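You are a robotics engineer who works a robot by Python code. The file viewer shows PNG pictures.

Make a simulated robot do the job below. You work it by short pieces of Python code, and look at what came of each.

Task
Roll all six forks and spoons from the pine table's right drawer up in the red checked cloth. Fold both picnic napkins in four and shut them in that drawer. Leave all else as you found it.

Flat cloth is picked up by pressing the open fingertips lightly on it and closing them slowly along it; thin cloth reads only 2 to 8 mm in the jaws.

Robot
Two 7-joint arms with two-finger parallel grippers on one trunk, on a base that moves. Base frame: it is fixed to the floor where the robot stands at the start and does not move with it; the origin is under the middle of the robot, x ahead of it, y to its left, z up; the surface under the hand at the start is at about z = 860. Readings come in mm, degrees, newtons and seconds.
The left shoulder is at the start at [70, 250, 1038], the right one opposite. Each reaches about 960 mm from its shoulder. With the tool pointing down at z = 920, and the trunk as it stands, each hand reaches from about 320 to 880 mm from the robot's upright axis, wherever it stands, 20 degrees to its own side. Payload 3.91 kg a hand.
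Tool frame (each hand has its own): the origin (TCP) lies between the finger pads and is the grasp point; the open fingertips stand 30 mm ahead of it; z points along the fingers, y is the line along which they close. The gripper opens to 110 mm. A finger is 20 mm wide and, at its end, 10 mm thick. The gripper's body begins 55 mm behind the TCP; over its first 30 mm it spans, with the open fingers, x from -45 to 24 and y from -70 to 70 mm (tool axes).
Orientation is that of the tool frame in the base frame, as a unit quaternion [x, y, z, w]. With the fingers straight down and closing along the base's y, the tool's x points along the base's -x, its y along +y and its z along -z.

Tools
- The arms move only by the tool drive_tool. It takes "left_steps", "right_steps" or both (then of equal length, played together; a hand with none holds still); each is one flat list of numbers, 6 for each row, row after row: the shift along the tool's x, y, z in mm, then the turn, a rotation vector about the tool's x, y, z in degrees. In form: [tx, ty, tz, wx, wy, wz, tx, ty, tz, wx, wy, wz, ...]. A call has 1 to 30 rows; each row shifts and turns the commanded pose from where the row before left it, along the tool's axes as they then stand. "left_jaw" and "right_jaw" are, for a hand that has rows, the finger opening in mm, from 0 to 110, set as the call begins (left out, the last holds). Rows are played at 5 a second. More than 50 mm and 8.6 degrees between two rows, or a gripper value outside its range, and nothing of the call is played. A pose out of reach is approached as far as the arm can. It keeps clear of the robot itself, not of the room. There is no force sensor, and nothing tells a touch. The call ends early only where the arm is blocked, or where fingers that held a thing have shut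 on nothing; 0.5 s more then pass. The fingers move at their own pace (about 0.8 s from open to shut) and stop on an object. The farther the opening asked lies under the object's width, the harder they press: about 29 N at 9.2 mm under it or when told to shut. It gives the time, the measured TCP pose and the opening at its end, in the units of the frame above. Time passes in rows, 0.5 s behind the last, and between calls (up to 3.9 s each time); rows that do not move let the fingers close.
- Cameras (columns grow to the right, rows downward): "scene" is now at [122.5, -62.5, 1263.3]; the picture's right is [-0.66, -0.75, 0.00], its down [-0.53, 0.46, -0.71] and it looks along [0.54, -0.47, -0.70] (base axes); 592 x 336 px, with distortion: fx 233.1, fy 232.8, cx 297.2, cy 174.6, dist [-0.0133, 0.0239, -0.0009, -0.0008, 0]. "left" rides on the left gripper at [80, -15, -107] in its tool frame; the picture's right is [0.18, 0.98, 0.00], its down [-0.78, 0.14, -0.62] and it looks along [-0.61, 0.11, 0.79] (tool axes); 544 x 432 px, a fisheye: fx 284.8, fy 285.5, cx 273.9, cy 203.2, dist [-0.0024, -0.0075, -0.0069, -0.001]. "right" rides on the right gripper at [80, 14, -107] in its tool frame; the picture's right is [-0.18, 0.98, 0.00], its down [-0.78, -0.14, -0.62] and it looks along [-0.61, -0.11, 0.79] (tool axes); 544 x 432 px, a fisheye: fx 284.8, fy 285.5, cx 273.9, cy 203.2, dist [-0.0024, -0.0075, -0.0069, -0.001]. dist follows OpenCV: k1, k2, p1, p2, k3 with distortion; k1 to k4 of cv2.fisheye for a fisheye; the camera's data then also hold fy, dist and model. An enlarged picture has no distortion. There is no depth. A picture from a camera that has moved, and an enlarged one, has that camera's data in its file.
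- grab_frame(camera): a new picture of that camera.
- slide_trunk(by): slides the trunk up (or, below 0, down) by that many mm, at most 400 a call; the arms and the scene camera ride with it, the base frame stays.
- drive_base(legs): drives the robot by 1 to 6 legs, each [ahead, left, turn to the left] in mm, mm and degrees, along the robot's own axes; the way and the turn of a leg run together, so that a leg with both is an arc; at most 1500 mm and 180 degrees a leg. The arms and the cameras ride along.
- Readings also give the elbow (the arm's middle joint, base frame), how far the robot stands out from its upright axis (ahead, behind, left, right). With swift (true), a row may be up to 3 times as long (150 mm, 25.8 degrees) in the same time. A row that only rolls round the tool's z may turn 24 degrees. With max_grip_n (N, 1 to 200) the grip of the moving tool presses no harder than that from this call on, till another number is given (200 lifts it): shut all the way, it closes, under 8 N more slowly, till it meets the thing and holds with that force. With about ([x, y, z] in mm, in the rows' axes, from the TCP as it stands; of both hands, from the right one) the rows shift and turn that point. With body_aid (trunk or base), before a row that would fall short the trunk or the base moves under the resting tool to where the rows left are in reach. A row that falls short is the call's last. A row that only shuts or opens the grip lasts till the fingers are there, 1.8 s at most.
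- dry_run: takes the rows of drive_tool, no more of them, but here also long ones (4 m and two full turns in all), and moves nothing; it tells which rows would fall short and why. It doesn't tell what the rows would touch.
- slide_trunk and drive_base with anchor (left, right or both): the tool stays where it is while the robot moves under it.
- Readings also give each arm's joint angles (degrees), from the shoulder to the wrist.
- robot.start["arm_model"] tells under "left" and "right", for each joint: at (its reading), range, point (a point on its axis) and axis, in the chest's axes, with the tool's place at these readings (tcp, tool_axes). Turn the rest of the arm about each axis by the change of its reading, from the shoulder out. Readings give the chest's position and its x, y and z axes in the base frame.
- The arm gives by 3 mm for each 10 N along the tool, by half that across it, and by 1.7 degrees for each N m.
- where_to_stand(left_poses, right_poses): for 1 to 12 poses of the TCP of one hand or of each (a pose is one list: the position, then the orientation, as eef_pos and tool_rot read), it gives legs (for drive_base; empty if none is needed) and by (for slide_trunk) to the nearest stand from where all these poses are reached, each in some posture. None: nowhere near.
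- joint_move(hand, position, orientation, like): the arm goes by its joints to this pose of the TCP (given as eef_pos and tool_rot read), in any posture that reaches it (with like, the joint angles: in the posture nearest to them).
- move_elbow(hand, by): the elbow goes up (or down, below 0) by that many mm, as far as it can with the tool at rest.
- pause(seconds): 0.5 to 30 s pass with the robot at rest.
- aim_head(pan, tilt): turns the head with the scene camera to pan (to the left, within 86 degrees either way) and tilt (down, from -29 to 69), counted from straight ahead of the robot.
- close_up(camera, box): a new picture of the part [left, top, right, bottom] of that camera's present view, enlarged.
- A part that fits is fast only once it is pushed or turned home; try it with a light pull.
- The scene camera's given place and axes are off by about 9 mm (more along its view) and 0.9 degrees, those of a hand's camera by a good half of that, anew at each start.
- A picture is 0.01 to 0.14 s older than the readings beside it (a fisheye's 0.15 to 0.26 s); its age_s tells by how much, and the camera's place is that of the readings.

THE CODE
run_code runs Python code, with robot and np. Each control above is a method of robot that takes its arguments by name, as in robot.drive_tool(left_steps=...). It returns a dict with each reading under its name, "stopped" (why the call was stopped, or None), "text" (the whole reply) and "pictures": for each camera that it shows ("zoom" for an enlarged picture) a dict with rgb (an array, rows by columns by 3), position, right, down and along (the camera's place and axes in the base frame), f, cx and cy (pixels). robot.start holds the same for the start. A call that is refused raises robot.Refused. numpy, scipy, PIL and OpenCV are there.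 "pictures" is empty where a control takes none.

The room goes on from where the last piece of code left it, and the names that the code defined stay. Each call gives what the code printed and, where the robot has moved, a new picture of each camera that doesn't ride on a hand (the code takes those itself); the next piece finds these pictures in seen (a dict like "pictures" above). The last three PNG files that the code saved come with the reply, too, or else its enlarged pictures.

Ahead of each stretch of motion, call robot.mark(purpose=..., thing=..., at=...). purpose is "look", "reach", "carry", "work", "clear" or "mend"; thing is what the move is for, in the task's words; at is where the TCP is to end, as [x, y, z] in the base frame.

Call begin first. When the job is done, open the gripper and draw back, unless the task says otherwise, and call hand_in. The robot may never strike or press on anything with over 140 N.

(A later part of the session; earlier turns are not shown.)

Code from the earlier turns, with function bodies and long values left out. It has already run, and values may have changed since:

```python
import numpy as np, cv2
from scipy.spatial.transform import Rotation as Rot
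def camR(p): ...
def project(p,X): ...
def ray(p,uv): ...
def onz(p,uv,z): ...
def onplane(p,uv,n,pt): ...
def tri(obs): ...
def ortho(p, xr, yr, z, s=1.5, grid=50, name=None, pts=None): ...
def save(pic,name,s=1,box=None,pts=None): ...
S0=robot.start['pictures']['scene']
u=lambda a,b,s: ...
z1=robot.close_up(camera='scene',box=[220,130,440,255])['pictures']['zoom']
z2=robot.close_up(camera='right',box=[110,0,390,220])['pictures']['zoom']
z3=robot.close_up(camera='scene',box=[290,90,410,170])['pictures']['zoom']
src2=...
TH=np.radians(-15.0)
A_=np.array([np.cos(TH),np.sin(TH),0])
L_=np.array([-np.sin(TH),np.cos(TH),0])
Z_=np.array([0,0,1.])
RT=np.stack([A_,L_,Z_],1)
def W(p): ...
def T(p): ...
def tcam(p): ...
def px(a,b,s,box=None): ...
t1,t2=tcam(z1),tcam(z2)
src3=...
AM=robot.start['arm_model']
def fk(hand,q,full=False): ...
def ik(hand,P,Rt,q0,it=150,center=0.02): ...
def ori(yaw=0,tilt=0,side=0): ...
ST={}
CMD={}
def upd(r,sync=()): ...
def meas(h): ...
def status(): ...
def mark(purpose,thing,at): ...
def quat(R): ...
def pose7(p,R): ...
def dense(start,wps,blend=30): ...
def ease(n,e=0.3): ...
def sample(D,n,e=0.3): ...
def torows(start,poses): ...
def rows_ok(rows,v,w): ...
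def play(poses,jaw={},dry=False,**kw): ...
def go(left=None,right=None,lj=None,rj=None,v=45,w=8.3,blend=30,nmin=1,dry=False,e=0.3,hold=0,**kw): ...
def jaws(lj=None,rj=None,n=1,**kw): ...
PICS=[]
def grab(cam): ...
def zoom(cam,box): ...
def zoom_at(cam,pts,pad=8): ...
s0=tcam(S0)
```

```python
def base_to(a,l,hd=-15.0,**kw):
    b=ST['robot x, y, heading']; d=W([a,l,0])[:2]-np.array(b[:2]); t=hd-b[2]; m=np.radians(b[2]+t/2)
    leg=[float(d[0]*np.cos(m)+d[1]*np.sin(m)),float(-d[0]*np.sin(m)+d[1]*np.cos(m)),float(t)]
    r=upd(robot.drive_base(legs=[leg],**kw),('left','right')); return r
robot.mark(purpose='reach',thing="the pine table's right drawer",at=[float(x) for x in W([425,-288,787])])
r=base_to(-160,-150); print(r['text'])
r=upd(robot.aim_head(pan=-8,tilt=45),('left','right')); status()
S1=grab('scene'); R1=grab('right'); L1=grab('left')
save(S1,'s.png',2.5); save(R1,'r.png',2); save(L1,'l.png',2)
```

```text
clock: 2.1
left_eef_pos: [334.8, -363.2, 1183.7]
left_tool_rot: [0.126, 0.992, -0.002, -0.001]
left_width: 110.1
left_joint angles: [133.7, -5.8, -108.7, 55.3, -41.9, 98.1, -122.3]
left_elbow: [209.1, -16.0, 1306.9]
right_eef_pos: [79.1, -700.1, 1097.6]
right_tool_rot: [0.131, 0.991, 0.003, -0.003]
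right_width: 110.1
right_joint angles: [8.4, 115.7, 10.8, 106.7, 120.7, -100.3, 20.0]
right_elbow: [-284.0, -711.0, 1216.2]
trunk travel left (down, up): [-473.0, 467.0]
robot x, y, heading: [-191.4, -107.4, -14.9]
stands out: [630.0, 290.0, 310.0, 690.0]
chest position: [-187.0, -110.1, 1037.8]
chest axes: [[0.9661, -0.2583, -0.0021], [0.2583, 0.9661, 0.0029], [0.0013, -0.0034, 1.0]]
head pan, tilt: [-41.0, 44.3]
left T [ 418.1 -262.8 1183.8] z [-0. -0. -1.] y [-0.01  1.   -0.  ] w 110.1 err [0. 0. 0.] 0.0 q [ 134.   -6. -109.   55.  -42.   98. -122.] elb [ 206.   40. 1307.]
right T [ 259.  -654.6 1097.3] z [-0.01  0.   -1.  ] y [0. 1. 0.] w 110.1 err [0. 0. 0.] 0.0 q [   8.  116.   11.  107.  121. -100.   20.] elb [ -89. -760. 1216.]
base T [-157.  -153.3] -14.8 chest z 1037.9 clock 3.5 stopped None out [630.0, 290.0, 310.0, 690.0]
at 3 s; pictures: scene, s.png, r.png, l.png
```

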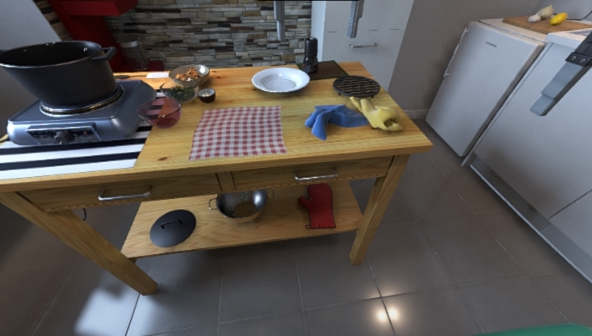

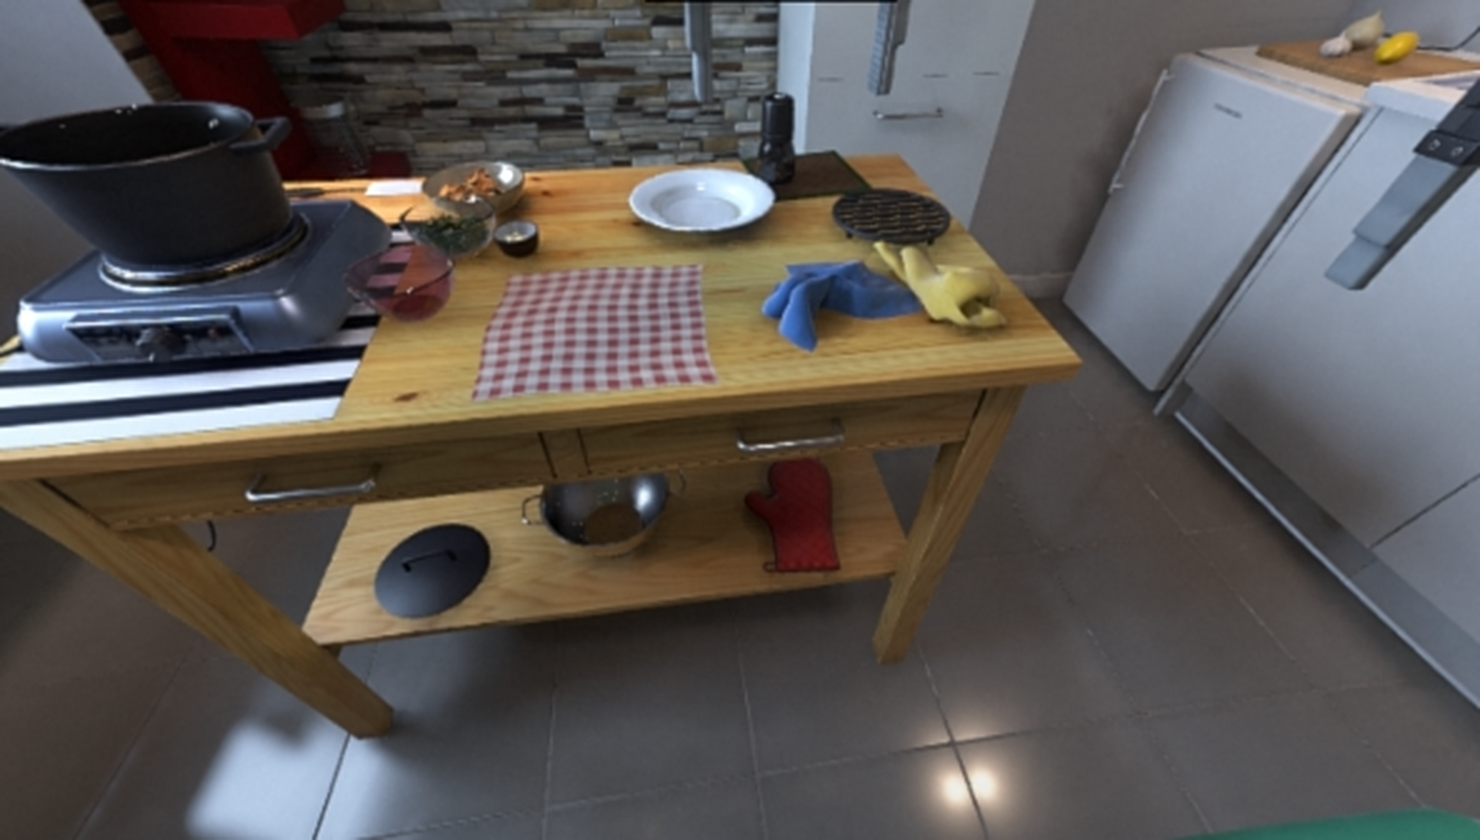

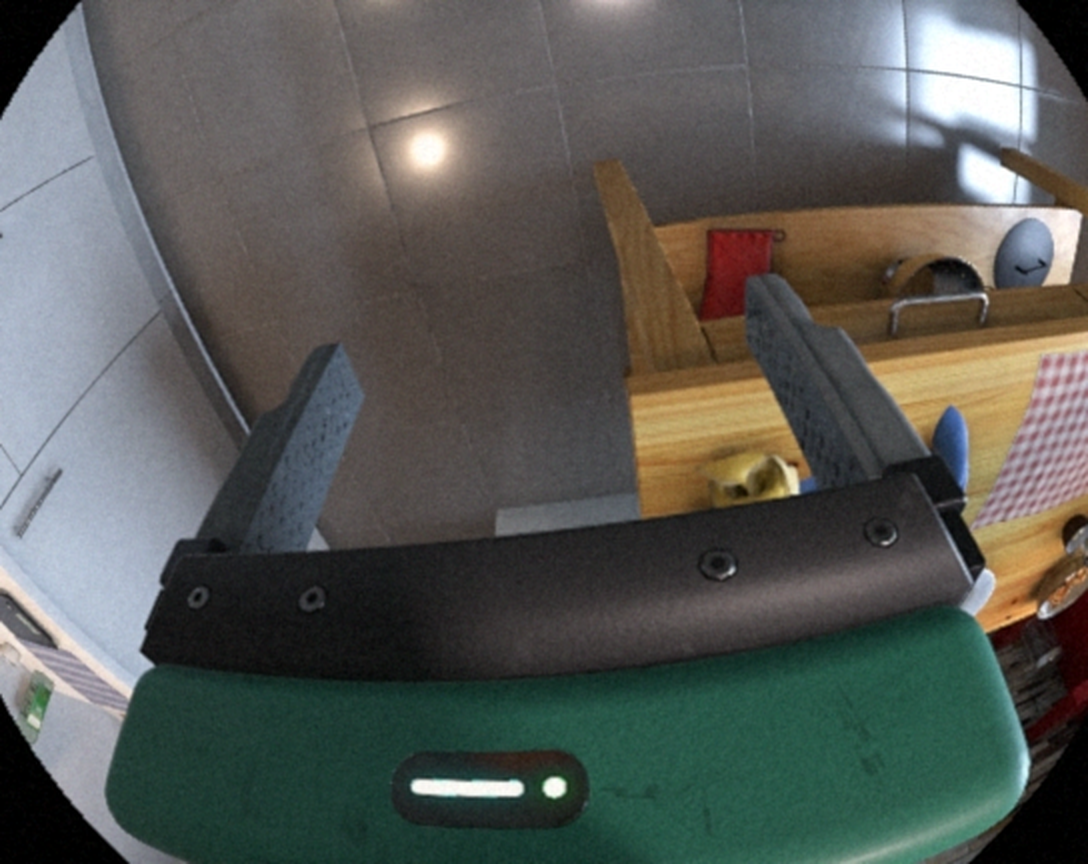

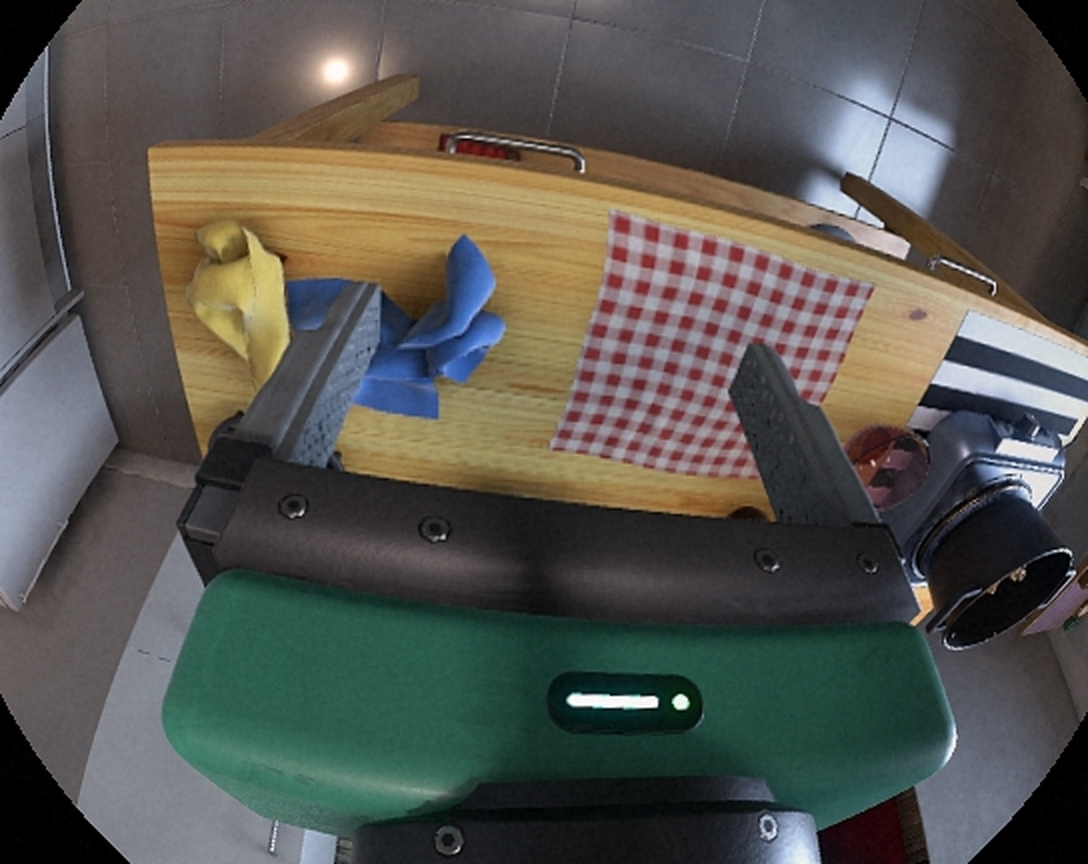

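```python
hp=[[436,-220,785],[436,-355,785],[475,-220,785],[475,-355,785],[441,-290,860]]
zs=zoom_at('scene',hp,10); zl=zoom_at('left',hp,14); zr=zoom_at('right',hp,14)
for z,n in ((zs,'a'),(zl,'b'),(zr,'c')): print(z['rgb'].shape); save(z,n+'.png',1.5,pts=hp)
```

```text
(335, 592, 3)
(544, 544, 3)
(544, 544, 3)
at 3 s; pictures: a.png, b.png, c.png
```

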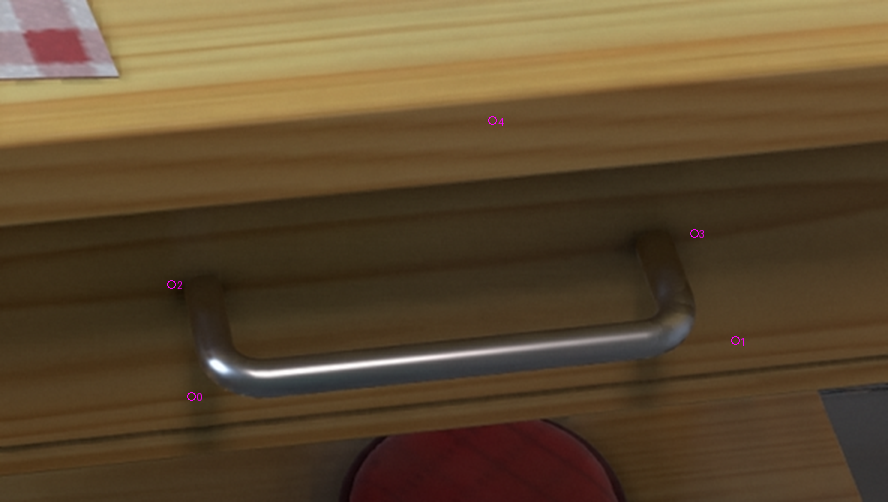

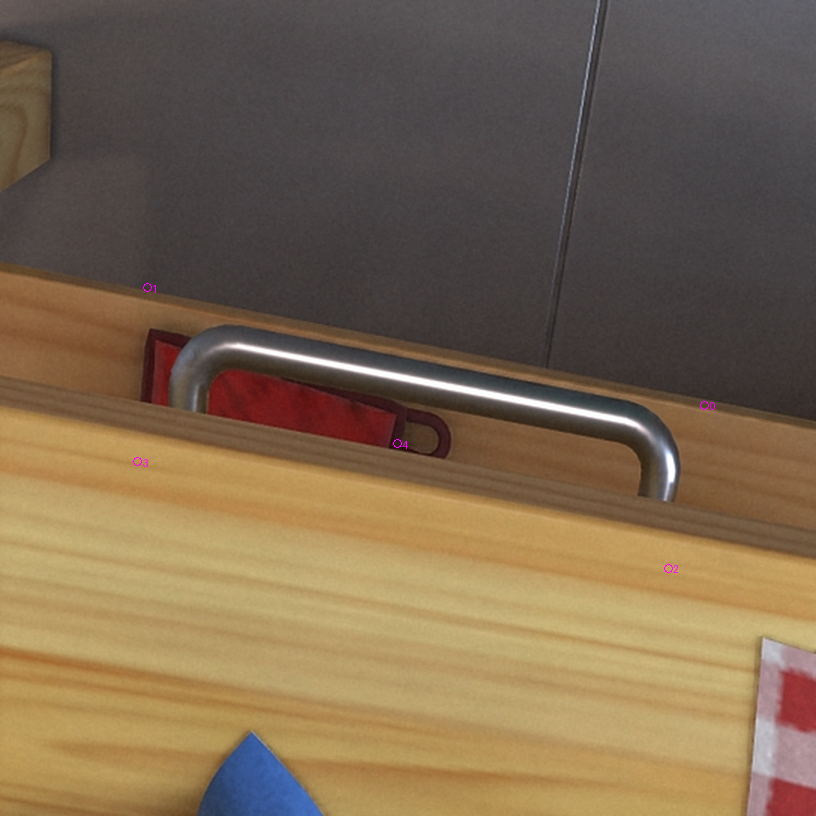

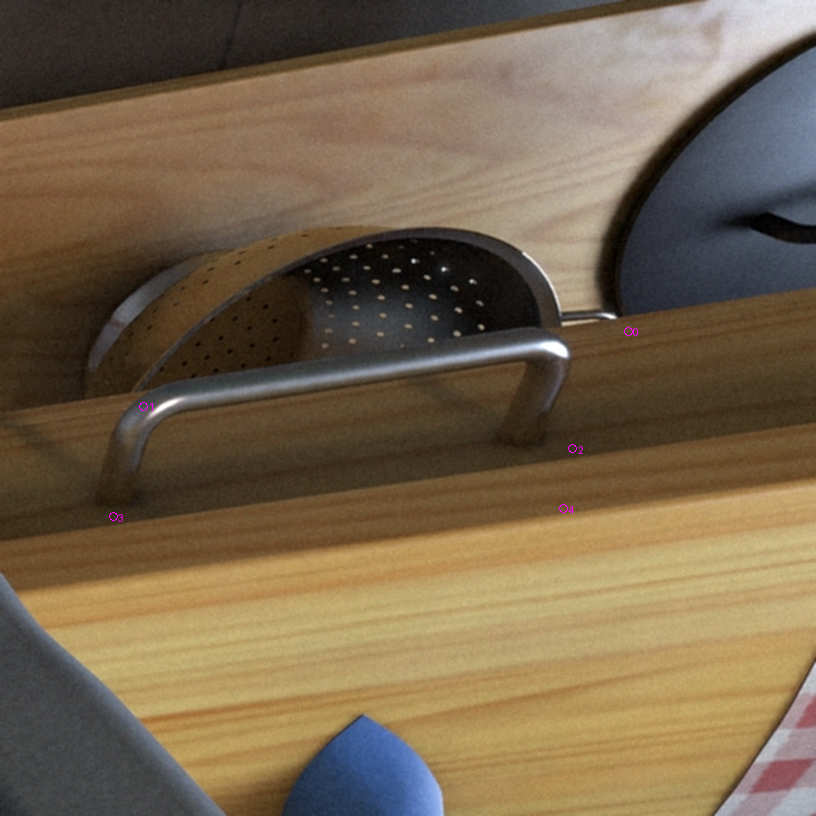

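```python
P=lambda a,b:px(a,b,1.5)
for nm,ob in dict(hR=[(zs,P(688,335)),(zl,P(194,338)),(zr,P(135,407))],hL=[(zs,P(218,381)),(zl,P(664,425)),(zr,P(562,340))],
  fR=[(zs,P(652,242)),(zr,P(116,499))],fL=[(zs,P(204,288)),(zr,P(524,436))],blue=[(zl,P(251,732)),(zr,P(362,714))],cNR=[(zs,P(119,76)),(zl,P(763,637))]).items():
    X,e=tri(ob); print(nm,X.round(1),e, tri(ob[-2:])[0].round(1))
area=[[440,200,860],[440,-630,860],[800,200,860],[800,-630,860]]
Zs1=zoom_at('scene',[[440,150,860],[440,-250,860],[800,150,860],[800,-250,860]],2)
Zs2=zoom_at('scene',[[440,-200,860],[440,-630,860],[800,-200,860],[800,-630,860]],2)
Zl1=zoom_at('left',[[440,80,860],[440,-230,860],[750,80,860],[750,-230,860]],2)
Zl2=zoom_at('left',[[440,-230,860],[440,-630,860],[750,-230,860],[750,-630,860]],2)
ortho(Zs1,(400,820),(-300,200),860,2,name='a.png');ortho(Zl1,(400,820),(-300,200),860,2,name='b.png');ortho(Zs2,(400,820),(-680,-180),860,2,name='c.png')
```

```text
hR [ 447.  -346.8  772.6] [3.1, 2.0, 3.2] [ 447.9 -345.3  766.6]
hL [ 443.7 -228.1  777.1] [2.7, 0.4, 2.9] [ 443.8 -227.1  773.2]
fR [ 478.7 -347.1  775.3] [3.0, 3.0] [ 478.7 -347.1  775.3]
fL [ 474.5 -229.   779.4] [2.5, 2.5] [ 474.5 -229.   779.4]
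blue [ 510.  -314.4  854.8] [0.5, 0.5] [ 510.  -314.4  854.8]
cNR [ 463.5 -206.4  864.6] [1.5, 1.5] [ 463.5 -206.4  864.6]
at 3 s; pictures: a.png, b.png, c.png
```

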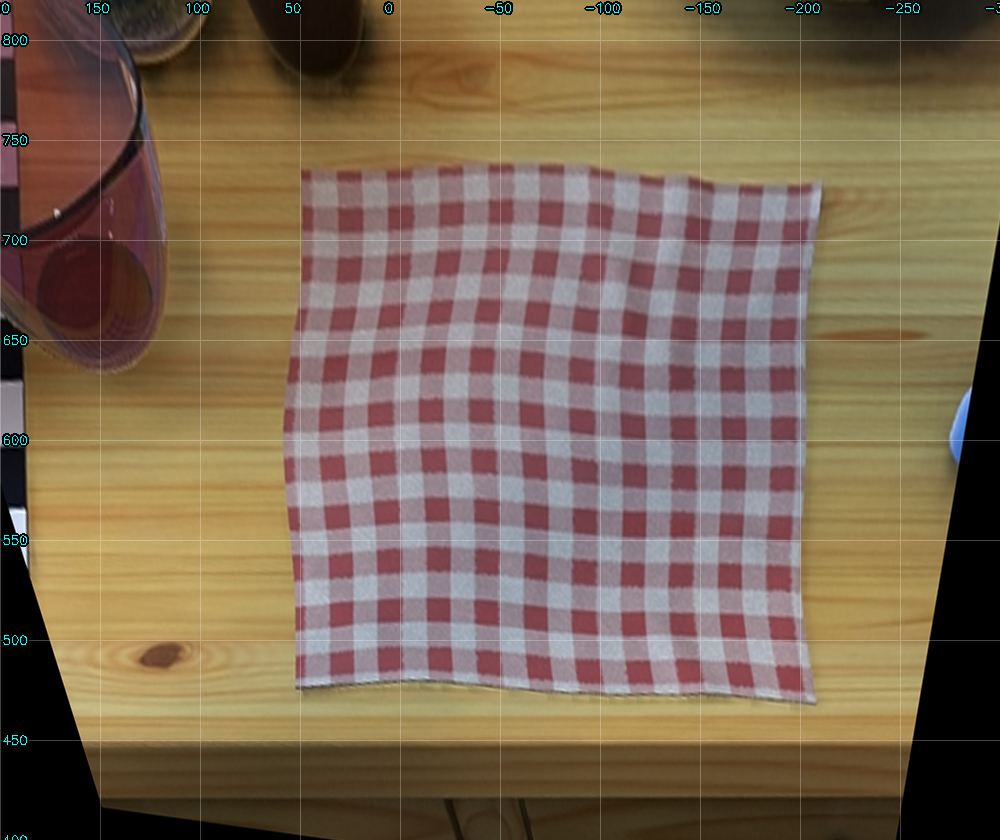

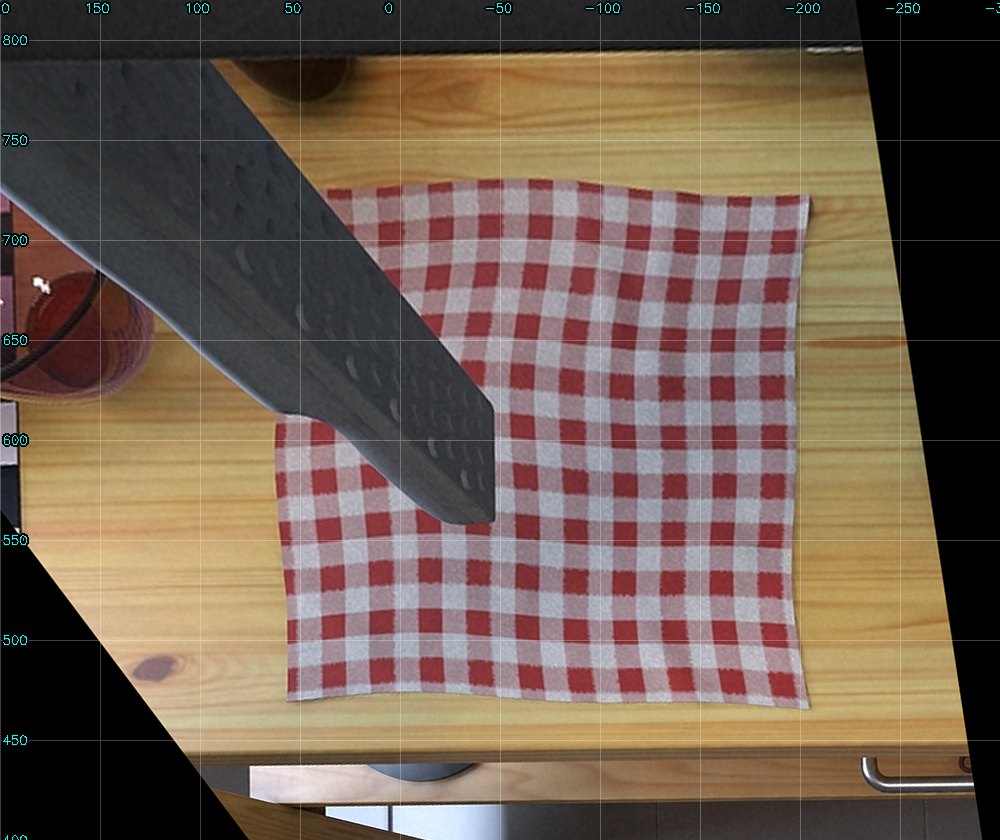

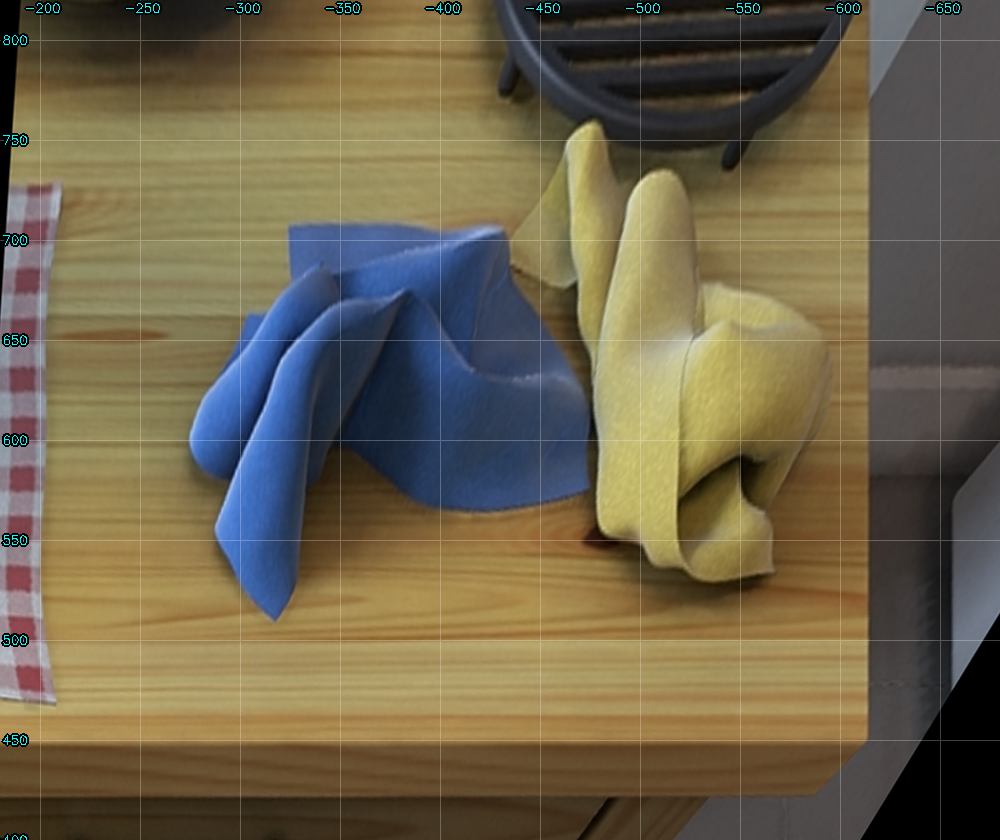

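```python
def chest():
    return T(np.array(ST['chest position'])), RT.T@np.array(ST['chest axes']).T
def simpath(hand,wps,q0=None,base=None,n=12,pr=True):
    c,C=chest()
    if base is not None: c=np.array(base,float); C=np.eye(3)
    q=np.array(ST[hand+'_joint angles'] if q0 is None else q0,float); st=CMD[hand]
    if q0 is not None: p,R=fk(hand,q); st=(c+C@p,C@R)
    for w in wps:
        for p,R in sample(dense(st,[w]),n,0): q,ep,er=ik(hand,C.T@(p-c),C.T@R,q,it=25)
        st=(p,R); el=c+C@fk(hand,q,True)[2][3]
        if pr: print(np.round(p),q.round(),round(ep,1),round(er,1),'elb',el.round())
    return q
for yaw in (90,-90):
    Rh=ori(yaw,72); print('yaw',yaw)
    wps=[([340,-287,808],Rh),([432,-287,780],Rh),([150,-287,780],Rh)]
    simpath('right',wps)
    go(right=wps,dry=True)
```

```text
yaw 90
[ 340. -287.  808.] [ -64.  145.   39.  141.    3. -103.   49.] 143.8 19.0 elb [ 224. -621. 1171.]
[ 432. -287.  780.] [-64. 145.  38. 126.   3. -88.  48.] 161.6 17.9 elb [ 224. -621. 1171.]
[ 150. -287.  780.] [ -64.  145.   34.  142.   -6. -113.   50.] 284.3 27.7 elb [ 224. -622. 1170.]
DRY right hand would fall short: row 11, 12, 13, 14, 15, 16, 21, 22, 23, 24, 25, 26, 27, 28 (row 11: joint 4 at its end (1 is at the shoulder); short by 11.0 mm and 3.0 degrees; the last pose is in reach with the trunk moved by 50.0 mm; with body_aid the robot looks for a place from which the rows are in reach)
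yaw -90
[ 340. -287.  808.] [ -64.  145.   66.  142.    0. -113.  170.] 284.8 42.9 elb [ 224. -616. 1179.]
[ 432. -287.  780.] [ -64.  145.   65.  135.   -0. -112.  170.] 322.6 45.0 elb [ 224. -616. 1179.]
[ 150. -287.  780.] [ -64.  145.   70.  142.    5. -113.  170.] 380.7 40.1 elb [ 223. -615. 1180.]
DRY right hand would fall short: row 12, 13, 14, 15, 16, 17, 21, 22, 23, 24, 25, 26, 27, 28 (row 12: joint 4 at its end (1 is at the shoulder); short by 12.0 mm and 3.0 degrees; the last pose is in reach with the trunk moved by 50.0 mm; with body_aid the robot looks for a place from which the rows are in reach)
at 3 s; pictures: scene
```

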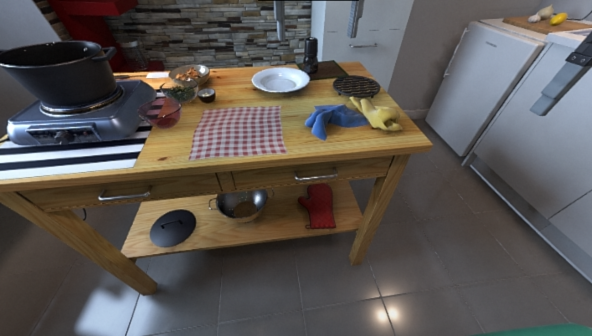

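```python
src4=r'''
def _sub2(w1,w2,p,q):
    c=w1@w2; al=(c*(w2@p)-w1@q)/(c*c-1); be=(c*(w1@q)-w2@p)/(c*c-1); cr=np.cross(w1,w2)
    g2=(p@p-al*al-be*be-2*al*be*c)/(cr@cr); out=[]
    for sg in (1,-1):
        z=al*w1+be*w2+sg*np.sqrt(max(g2,0))*cr; out.append((_sub1(w1,z,q),_sub1(w2,p,z)))
    return out
def _sub1(w,p,q):
    p=p-w*(w@p); q=q-w*(w@q); return np.arctan2(w@np.cross(p,q),p@q)
def _rv(w,t): return Rot.from_rotvec(w*t).as_matrix()
def _euler3(ws,R):
    out=[]
    for a,b in _sub2(ws[0],ws[1],ws[2],R@ws[2]):
        R3=(_rv(ws[0],a)@_rv(ws[1],b)).T@R; out.append(np.degrees([a,b,Rot.from_matrix(R3).as_rotvec()@ws[2]]))
    return out
def iks(hand,P,Rt,step=10):
    """all postures (chest axes) as (swivel, q, margin, elbow)"""
    m=AM[hand]; pt=np.array(m['point']); ax=np.array(m['axis']); ax/=np.linalg.norm(ax,axis=1)[:,None]; at=np.array(m['at']); rg=np.array(m['range'])
    S,E,Wr=pt[1],pt[3],pt[5]; R0=np.array(m['tool_axes']).T; Rd=Rt@R0.T; Wn=P+Rd@(Wr-np.array(m['tcp']))
    u=np.linalg.norm(E-S); f=np.linalg.norm(Wr-E); d=np.linalg.norm(Wn-S)
    if d>=u+f or d<=abs(u-f): return []
    fl=lambda d:np.pi-np.arccos((u*u+f*f-d*d)/(2*u*f))
    d4=fl(d)-fl(np.linalg.norm(Wr-S)); R4=_rv(ax[3],d4); W4=E+R4@(Wr-E)
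    n=(Wn-S)/d; dn=np.array([0,0,-1.]); e1=dn-n*(n@dn); e1/=np.linalg.norm(e1); e2=np.cross(n,e1)*(1 if hand=='left' else -1)
    def fr(n,e):
        e=e-n*(n@e); e=e/np.linalg.norm(e); return np.stack([n,e,np.cross(n,e)],1)
    F0=fr((W4-S)/np.linalg.norm(W4-S),E-S); out=[]
    for sw in np.arange(-60,181,step):
        Rs=fr(n,e1*np.cos(np.radians(sw))+e2*np.sin(np.radians(sw)))@F0.T
        for a in _euler3(ax[:3],Rs):
            for b in _euler3(ax[4:],(Rs@R4).T@Rd):
                q=(at+np.r_[a,np.degrees(d4),b]+180)%360-180; mg=np.minimum(q-rg[:,0],rg[:,1]-q).min()
                if mg>0: out.append((sw,q,mg,S+Rs@(E-S)))
    return out
def showik(hand,p,R,base=None,step=15):
    c,C=chest()
    if base is not None: c=np.array(base,float); C=np.eye(3)
    o=iks(hand,C.T@(np.array(p,float)-c),C.T@R,step); print(hand,p,'n',len(o))
    for sw,q,mg,el in o: print('   sw',sw,q.round(),'m',round(mg),'elb',(c+C@el).round())
'''
exec(src4); open('h.py','a').write(src4)
showik('right',*CMD['right'],step=20)
for z in (1038,1170):
    print('=== trunk',z)
    for p in ([340,-287,808],[432,-287,780],[160,-287,780]): showik('right',p,ori(90,70),base=[-152,-155,z],step=30)
```

```text
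right [ 259.038965   -654.55935148 1097.3       ] n 9
   sw 80 [ 167.   78. -137.  106.  112. -114.   27.] m 1 elb [ -47. -790. 1130.]
   sw 80 [ 167.   78. -137.  106.  -68.  114. -153.] m 1 elb [ -47. -790. 1130.]
   sw 80 [ -13.  102.   43.  106.  112. -114.   27.] m 1 elb [ -47. -790. 1130.]
   sw 80 [ -13.  102.   43.  106.  -68.  114. -153.] m 1 elb [ -47. -790. 1130.]
   sw 100 [  8. 116.  10. 106. 121. -99.  19.] m 16 elb [ -88. -759. 1219.]
   sw 100 [   8.  116.   10.  106.  -59.   99. -161.] m 11 elb [ -88. -759. 1219.]
   sw 120 [  9. 131.  -4. 106. 132. -86.  10.] m 16 elb [-107. -702. 1302.]
   sw 120 [   9.  131.   -4.  106.  -48.   86. -170.] m 2 elb [-107. -702. 1302.]
   sw 140 [  6. 147. -15. 106. 145. -75.  -3.] m 0 elb [ -99. -626. 1370.]
=== trunk 1038
right [340, -287, 808] n 8
   sw 0 [ -5.   2. -25. 137. -26. -66. -70.] m 7 elb [ -99. -409.  639.]
   sw 0 [ -5.   2. -25. 137. 154.  66. 110.] m 7 elb [ -99. -409.  639.]
   sw 30 [ 10.  24. -42. 137. -25. -79. -43.] m 7 elb [  -2. -557.  679.]
   sw 30 [ 10.  24. -42. 137. 155.  79. 137.] m 7 elb [  -2. -557.  679.]
   sw 60 [ 37.  40. -70. 137. -19. -90. -16.] m 7 elb [ 112. -644.  788.]
   sw 60 [ 37.  40. -70. 137. 161.  90. 164.] m 3 elb [ 112. -644.  788.]
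   sw 90 [  72.   40. -107.  137.   -9.  -97.   12.] m 7 elb [ 215. -648.  937.]
   sw 120 [  99.   26. -136.  137.    4.  -99.   41.] m 7 elb [ 277. -567. 1086.]
right [432, -287, 780] n 7
   sw 0 [  4.  -1. -19. 122. -21. -59. -72.] m 22 elb [ -40. -387.  642.]
   sw 0 [  4.  -1. -19. 122. 159.  59. 108.] m 5 elb [ -40. -387.  642.]
   sw 30 [ 16.  21. -37. 122. -20. -69. -44.] m 22 elb [  33. -535.  680.]
   sw 30 [ 16.  21. -37. 122. 160.  69. 136.] m 4 elb [  33. -535.  680.]
   sw 60 [ 38.  37. -65. 122. -15. -77. -17.] m 22 elb [ 126. -630.  785.]
   sw 90 [  70.   40. -101.  122.   -7.  -83.   10.] m 22 elb [ 213. -646.  929.]
   sw 120 [  97.   28. -133.  122.    3.  -84.   37.] m 14 elb [ 273. -579. 1072.]
right [160, -287, 780] n 0
=== trunk 1170
right [340, -287, 808] n 9
   sw -30 [-21. -18.  -9. 123. -16. -33. -95.] m 5 elb [-204. -277.  810.]
   sw 0 [-14.   6. -24. 123. -34. -45. -55.] m 21 elb [-163. -439.  780.]
   sw 0 [-14.   6. -24. 123. 146.  45. 125.] m 18 elb [-163. -439.  780.]
   sw 30 [  1.  27. -45. 123. -38. -61. -28.] m 21 elb [ -64. -574.  810.]
   sw 30 [  1.  27. -45. 123. 142.  61. 152.] m 20 elb [ -64. -574.  810.]
   sw 60 [ 27.  40. -76. 123. -34. -78.  -4.] m 21 elb [  67. -645.  890.]
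   sw 90 [  60.   38. -113.  123.  -23.  -91.   20.] m 21 elb [ 195. -633. 1001.]
   sw 90 [  60.   38. -113.  123.  157.   91. -160.] m 7 elb [ 195. -633. 1001.]
   sw 120 [  83.   22. -141.  123.   -8.  -98.   46.] m 6 elb [ 286. -542. 1111.]
right [432, -287, 780] n 9
   sw -30 [  -8.  -22.   -1.  108.  -10.  -30. -102.] m 1 elb [-113. -254.  800.]
   sw 0 [ -4.   1. -19. 108. -29. -39. -60.] m 24 elb [ -90. -404.  771.]
   sw 0 [ -4.   1. -19. 108. 151.  39. 120.] m 13 elb [ -90. -404.  771.]
   sw 30 [  8.  21. -40. 108. -33. -53. -30.] m 36 elb [ -16. -537.  800.]
   sw 30 [  8.  21. -40. 108. 147.  53. 150.] m 17 elb [ -16. -537.  800.]
   sw 60 [ 30.  35. -70. 108. -30. -66.  -6.] m 36 elb [  89. -617.  881.]
   sw 90 [  58.   36. -106.  108.  -21.  -77.   18.] m 36 elb [ 198. -623.  992.]
   sw 90 [  58.   36. -106.  108.  159.   77. -162.] m 5 elb [ 198. -623.  992.]
   sw 120 [  81.   24. -136.  108.   -9.  -83.   43.] m 11 elb [ 280. -552. 1103.]
right [160, -287, 780] n 11
   sw -60 [-52. -11. -16. 132. -39. -13. -69.] m 12 elb [-381. -324.  913.]
   sw -60 [-52. -11. -16. 132. 141.  13. 111.] m 12 elb [-381. -324.  913.]
   sw -30 [-41.  13. -31. 132. -67. -37. -28.] m 12 elb [-330. -486.  866.]
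   sw -30 [-41.  13. -31. 132. 113.  37. 152.] m 12 elb [-330. -486.  866.]
   sw 0 [-22.  33. -54. 132. -66. -63. -14.] m 12 elb [-203. -608.  848.]
   sw 0 [-22.  33. -54. 132. 114.  63. 166.] m 6 elb [-203. -608.  848.]
   sw 0 [158. 147. 126. 132. -66. -63. -14.] m 0 elb [-203. -608.  848.]
   sw 0 [158. 147. 126. 132. 114.  63. 166.] m 0 elb [-203. -608.  848.]
   sw 30 [  9.  42. -88. 132. -59. -88.  -0.] m 12 elb [ -34. -657.  866.]
   sw 60 [  42.   35. -123.  132.  -46. -111.   17.] m 4 elb [ 132. -619.  913.]
   sw 60 [  42.   35. -123.  132.  134.  111. -163.] m 4 elb [ 132. -619.  913.]
at 3 s; pictures: none, as the robot has not moved
```

```python
mark('reach',"the right drawer's handle",[432,-287,780])
upd(robot.slide_trunk(by=130),('left','right')); status()
Rh=ori(90,70)
wps=[([370,-500,1000],ori(45,35)),([352,-287,810],Rh)]
r=go(right=wps+[([432,-287,780],Rh),([170,-287,780],Rh)],dry=True)
if 'every row' in r['text']:
    go(right=wps,rj=40,blend=90); status()
    R2=grab('right'); save(R2,'r.png',2,pts=[[444,-228,776],[444,-347,776]])
    zr2=zoom_at('right',[[444,-218,776],[444,-357,776],[441,-290,860],[382,-287,810],[382,-287,770]],10); save(zr2,'a.png',1.5,pts=[[444,-228,776],[444,-347,776]])
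```

```text
left T [ 419.3 -263.6 1312.4] z [-0. -0. -1.] y [-0.01  1.   -0.  ] w 110.1 err [0. 0. 0.] 0.0 q [ 134.   -6. -109.   55.  -42.   98. -122.] elb [ 207.   39. 1436.]
right T [ 259.2 -654.8 1226.5] z [-0.01  0.   -1.  ] y [0. 1. 0.] w 110.1 err [0. 0. 0.] 0.0 q [   8.  116.   11.  107.  121. -100.   20.] elb [ -90. -761. 1345.]
base T [-157.1 -153.3] -14.8 chest z 1167.3 clock 5.6 stopped None out [630.0, 290.0, 310.0, 690.0]
DRY right hand would fall short: row 15, 16, 17, 18, 19, 21, 22, 23, 24, 25, 26, 27 (row 15: joint 1, 2 at its end (1 is at the shoulder); short by 37.0 mm and 7.0 degrees; another posture of the arm reaches the last pose; with body_aid the robot looks for a place from which the rows are in reach)
at 6 s; pictures: scene
```

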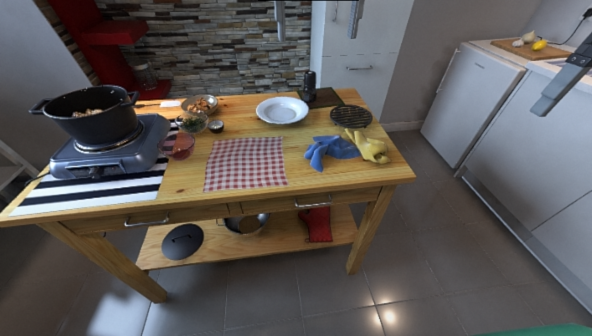

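```python
def jline(hand,q1,n=10):
    c,C=chest(); q0=np.array(ST[hand+'_joint angles'])
    for t in np.linspace(0,1,n+1):
        q=q0+(np.array(q1)-q0)*t; p,R,pts,_=fk(hand,q,True)
        print(round(t,1),'tcp',(c+C@p).round(),'z',(C@R)[:,2].round(2),'wr',(c+C@pts[5]).round(),'elb',(c+C@pts[3]).round())
showik('right',[352,-287,810],Rh,step=20)
jline('right',[3,26,-44,121,-37,-59,-28])
for via in ([260,-650,960],[250,-620,1000],[230,-600,930]):
  for o in (ori(20,20),ori(45,35)):
    print(via); go(right=[(via,o),([352,-287,810],Rh),([432,-287,780],Rh),([170,-287,780],Rh)],dry=True)
```

```text
right [352, -287, 810] n 14
   sw -20 [-18. -11. -13. 123. -22. -37. -82.] m 12 elb [-185. -323.  788.]
   sw -20 [-18. -11. -13. 123. 158.  37.  98.] m 6 elb [-185. -323.  788.]
   sw 0 [-13.   5. -23. 123. -32. -45. -57.] m 21 elb [-153. -431.  774.]
   sw 0 [-13.   5. -23. 123. 148.  45. 123.] m 16 elb [-153. -431.  774.]
   sw 20 [ -4.  20. -36. 123. -36. -56. -38.] m 21 elb [ -94. -528.  787.]
   sw 20 [ -4.  20. -36. 123. 144.  56. 142.] m 20 elb [ -94. -528.  787.]
   sw 40 [  9.  32. -53. 123. -36. -66. -21.] m 21 elb [ -17. -601.  826.]
   sw 40 [  9.  32. -53. 123. 144.  66. 159.] m 13 elb [ -17. -601.  826.]
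   sw 60 [ 28.  40. -74. 123. -32. -77.  -6.] m 21 elb [  70. -643.  887.]
   sw 80 [  50.   41. -100.  123.  -26.  -86.   10.] m 21 elb [ 156. -647.  960.]
   sw 80 [  50.   41. -100.  123.  154.   86. -170.] m 2 elb [ 156. -647.  960.]
   sw 100 [  70.   34. -123.  123.  -18.  -93.   27.] m 21 elb [ 231. -614. 1039.]
   sw 100 [  70.   34. -123.  123.  162.   93. -153.] m 2 elb [ 231. -614. 1039.]
   sw 120 [  84.   23. -140.  123.   -8.  -97.   45.] m 7 elb [ 286. -548. 1113.]
0.0 tcp [ 256. -652. 1229.] z [-0.01  0.   -1.  ] wr [ 257. -652. 1419.] elb [ -89. -761. 1345.]
0.1 tcp [ 281. -697. 1149.] z [ 0.04 -0.08 -1.  ] wr [ 273. -682. 1338.] elb [ -79. -785. 1285.]
0.2 tcp [ 302. -724. 1067.] z [ 0.09 -0.16 -0.98] wr [ 284. -694. 1253.] elb [ -70. -798. 1223.]
0.3 tcp [ 320. -730.  986.] z [ 0.16 -0.23 -0.96] wr [ 290. -686. 1169.] elb [ -62. -802. 1159.]
0.4 tcp [ 336. -716.  912.] z [ 0.24 -0.29 -0.93] wr [ 290. -661. 1088.] elb [ -55. -795. 1095.]
0.5 tcp [ 350. -680.  848.] z [ 0.34 -0.31 -0.89] wr [ 285. -621. 1016.] elb [ -50. -778. 1033.]
0.6 tcp [ 363. -624.  798.] z [ 0.47 -0.31 -0.83] wr [ 274. -566.  956.] elb [ -47. -751.  975.]
0.7 tcp [ 373. -551.  767.] z [ 0.61 -0.26 -0.75] wr [ 257. -502.  910.] elb [ -45. -715.  921.]
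0.8 tcp [ 377. -465.  758.] z [ 0.74 -0.18 -0.64] wr [ 236. -431.  880.] elb [ -45. -671.  874.]
0.9 tcp [ 375. -372.  772.] z [ 0.86 -0.08 -0.5 ] wr [ 211. -357.  867.] elb [ -47. -621.  834.]
1.0 tcp [ 362. -280.  811.] z [ 0.95  0.02 -0.32] wr [ 182. -284.  872.] elb [ -50. -565.  803.]
[260, -650, 960]
DRY every row is in reach
[260, -650, 960]
DRY every row is in reach
[250, -620, 1000]
DRY every row is in reach
[250, -620, 1000]
DRY right hand would fall short: row 13, 14, 15, 16, 17, 18, 23, 24, 25, 26, 27, 28, 29, 30 (row 13: joint 4 at its end (1 is at the shoulder); short by 32.0 mm and 5.0 degrees; another posture of the arm reaches the last pose; with body_aid the robot looks for a place from which the rows are in reach)
[230, -600, 930]
DRY every row is in reach
[230, -600, 930]
DRY right hand would fall short: row 12, 13, 14, 27, 28, 29 (row 12: joint 4 at its end (1 is at the shoulder); short by 11.0 mm and 2.0 degrees; another posture of the arm reaches the last pose; with body_aid the robot looks for a place from which the rows are in reach)
at 6 s; pictures: scene
```

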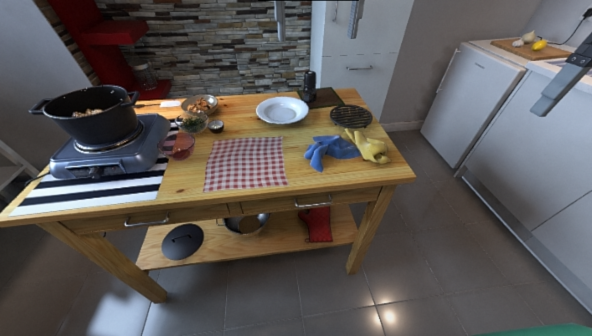

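```python
wps=[([265,-650,950],ori(20,20)),([352,-287,810],Rh)]
r=go(right=wps,dry=True,blend=70)
if 'every row' in r['text']:
    go(right=wps,rj=40,blend=70); status()
    R2=grab('right'); save(R2,'r.png',2,pts=[[444,-228,776],[444,-347,776]])
    zr2=zoom_at('right',[[444,-218,776],[444,-357,776],[441,-290,860],[382,-287,810],[382,-287,770]],10); save(zr2,'a.png',1.5,pts=[[444,-228,776],[444,-347,776]])
```

```text
DRY every row is in reach
left T [ 418.7 -263.1 1313.2] z [-0. -0. -1.] y [-0.01  1.   -0.  ] w 110.1 err [-0.6  0.5  0.8] 0.0 q [ 134.   -6. -109.   55.  -42.   98. -122.] elb [ 206.   38. 1436.]
right T [ 350.7 -286.2  812.1] z [ 0.94 -0.   -0.34] y [-0.34 -0.   -0.94] w 39.8 err [-1.3  0.8  2.1] 0.2 q [ 28.  40. -75. 123. -33. -78.  -6.] elb [  69. -642.  886.]
base T [-157.1 -153.3] -14.8 chest z 1167.4 clock 11.1 stopped None out [630.0, 290.0, 310.0, 570.0]
at 11 s; pictures: scene, r.png, a.png
```

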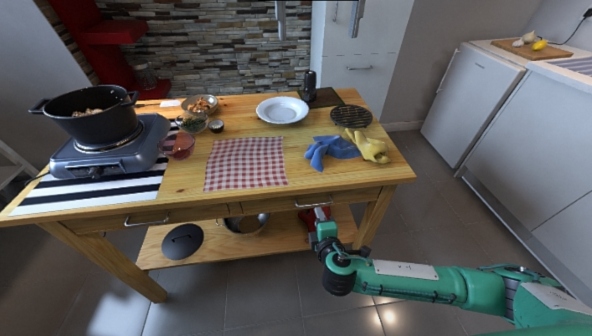

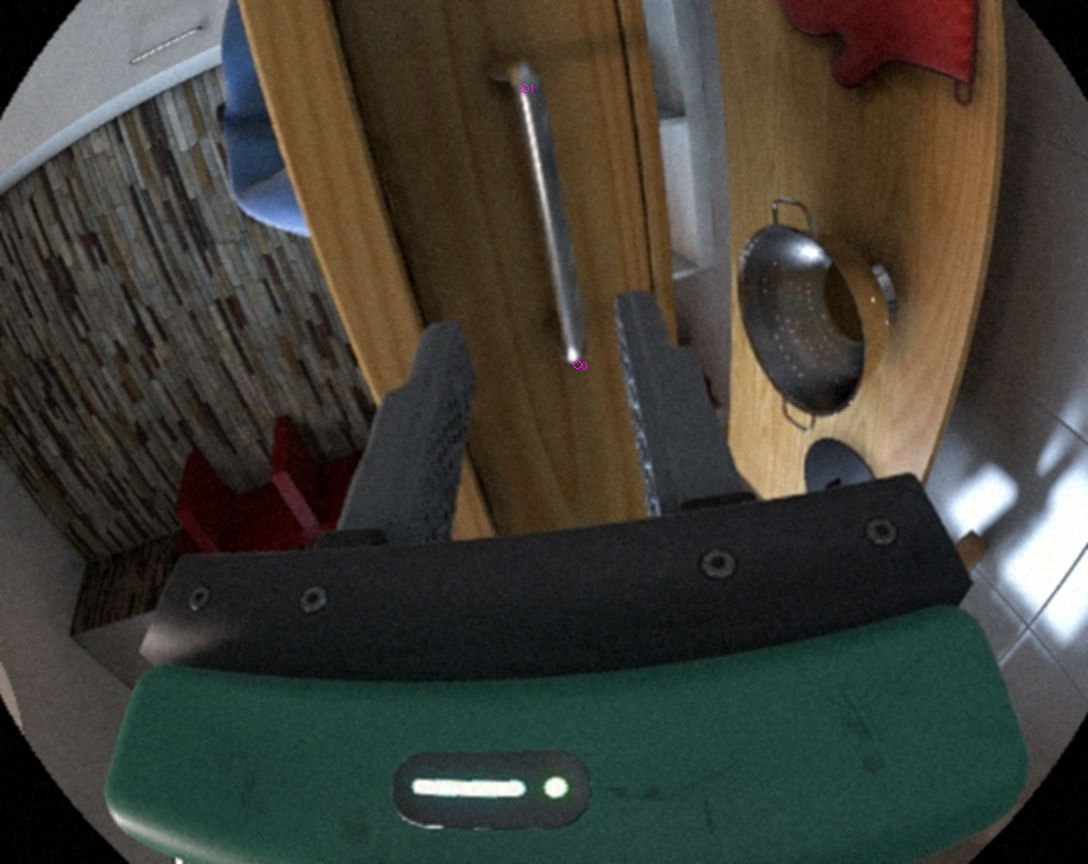

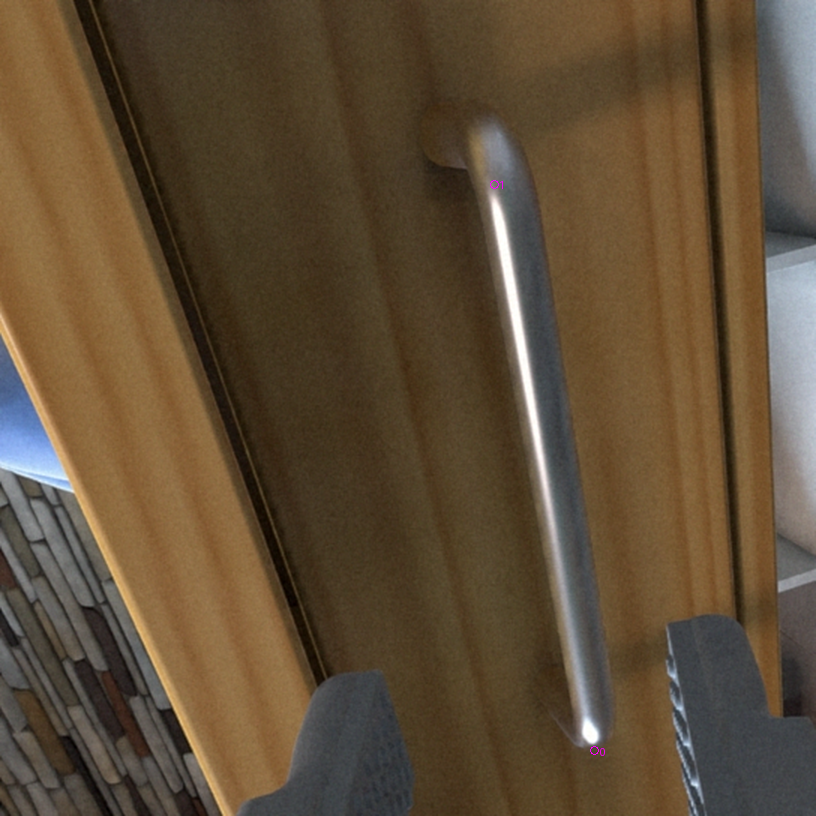

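```python
go(right=[([433,-287,779],Rh)],v=30,rj=36)
jaws(rj=0); status()
if 4<ST['right_width']<14:
    mark('work',"the right drawer",[213,-287,779])
    go(right=[([213,-287,779],Rh)],v=22); status()
    L3=grab('left'); save(L3,'l.png',2)
    zs3=zoom_at('scene',[[230,-30,800],[230,-540,800],[460,-30,860],[460,-540,860]],6); save(zs3,'a.png',2)
```

```text
left T [ 418.9 -263.2 1313.2] z [-0. -0. -1.] y [-0.01  1.   -0.  ] w 110.1 err [-0.4  0.4  0.8] 0.0 q [ 134.   -6. -109.   55.  -42.   98. -122.] elb [ 206.   38. 1437.]
right T [ 430.  -286.2  777.3] z [ 0.94  0.   -0.35] y [-0.35 -0.   -0.94] w 9.8 err [-3.   0.8 -1.7] 0.4 q [ 32.  36. -73. 110. -29. -68.  -3.] elb [ 100. -622.  889.]
base T [-157.1 -153.3] -14.8 chest z 1167.9 clock 13.1 stopped None out [630.0, 290.0, 310.0, 550.0]
left T [ 419.3 -263.1 1312.9] z [-0. -0. -1.] y [-0.01  1.   -0.  ] w 110.1 err [-0.   0.4  0.5] 0.0 q [ 134.   -6. -109.   55.  -42.   98. -122.] elb [ 206.   39. 1438.]
right T [ 216.6 -286.1  778.2] z [ 0.94 -0.   -0.34] y [-0.34 -0.   -0.94] w 9.8 err [ 3.6  0.9 -0.8] 0.1 q [ 14.  42. -84. 130. -52. -85.  -1.] elb [  -4. -653.  867.]
base T [-157.  -153.3] -14.8 chest z 1168.3 clock 16.1 stopped None out [630.0, 290.0, 310.0, 570.0]
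at 16 s; pictures: scene, l.png, a.png
```

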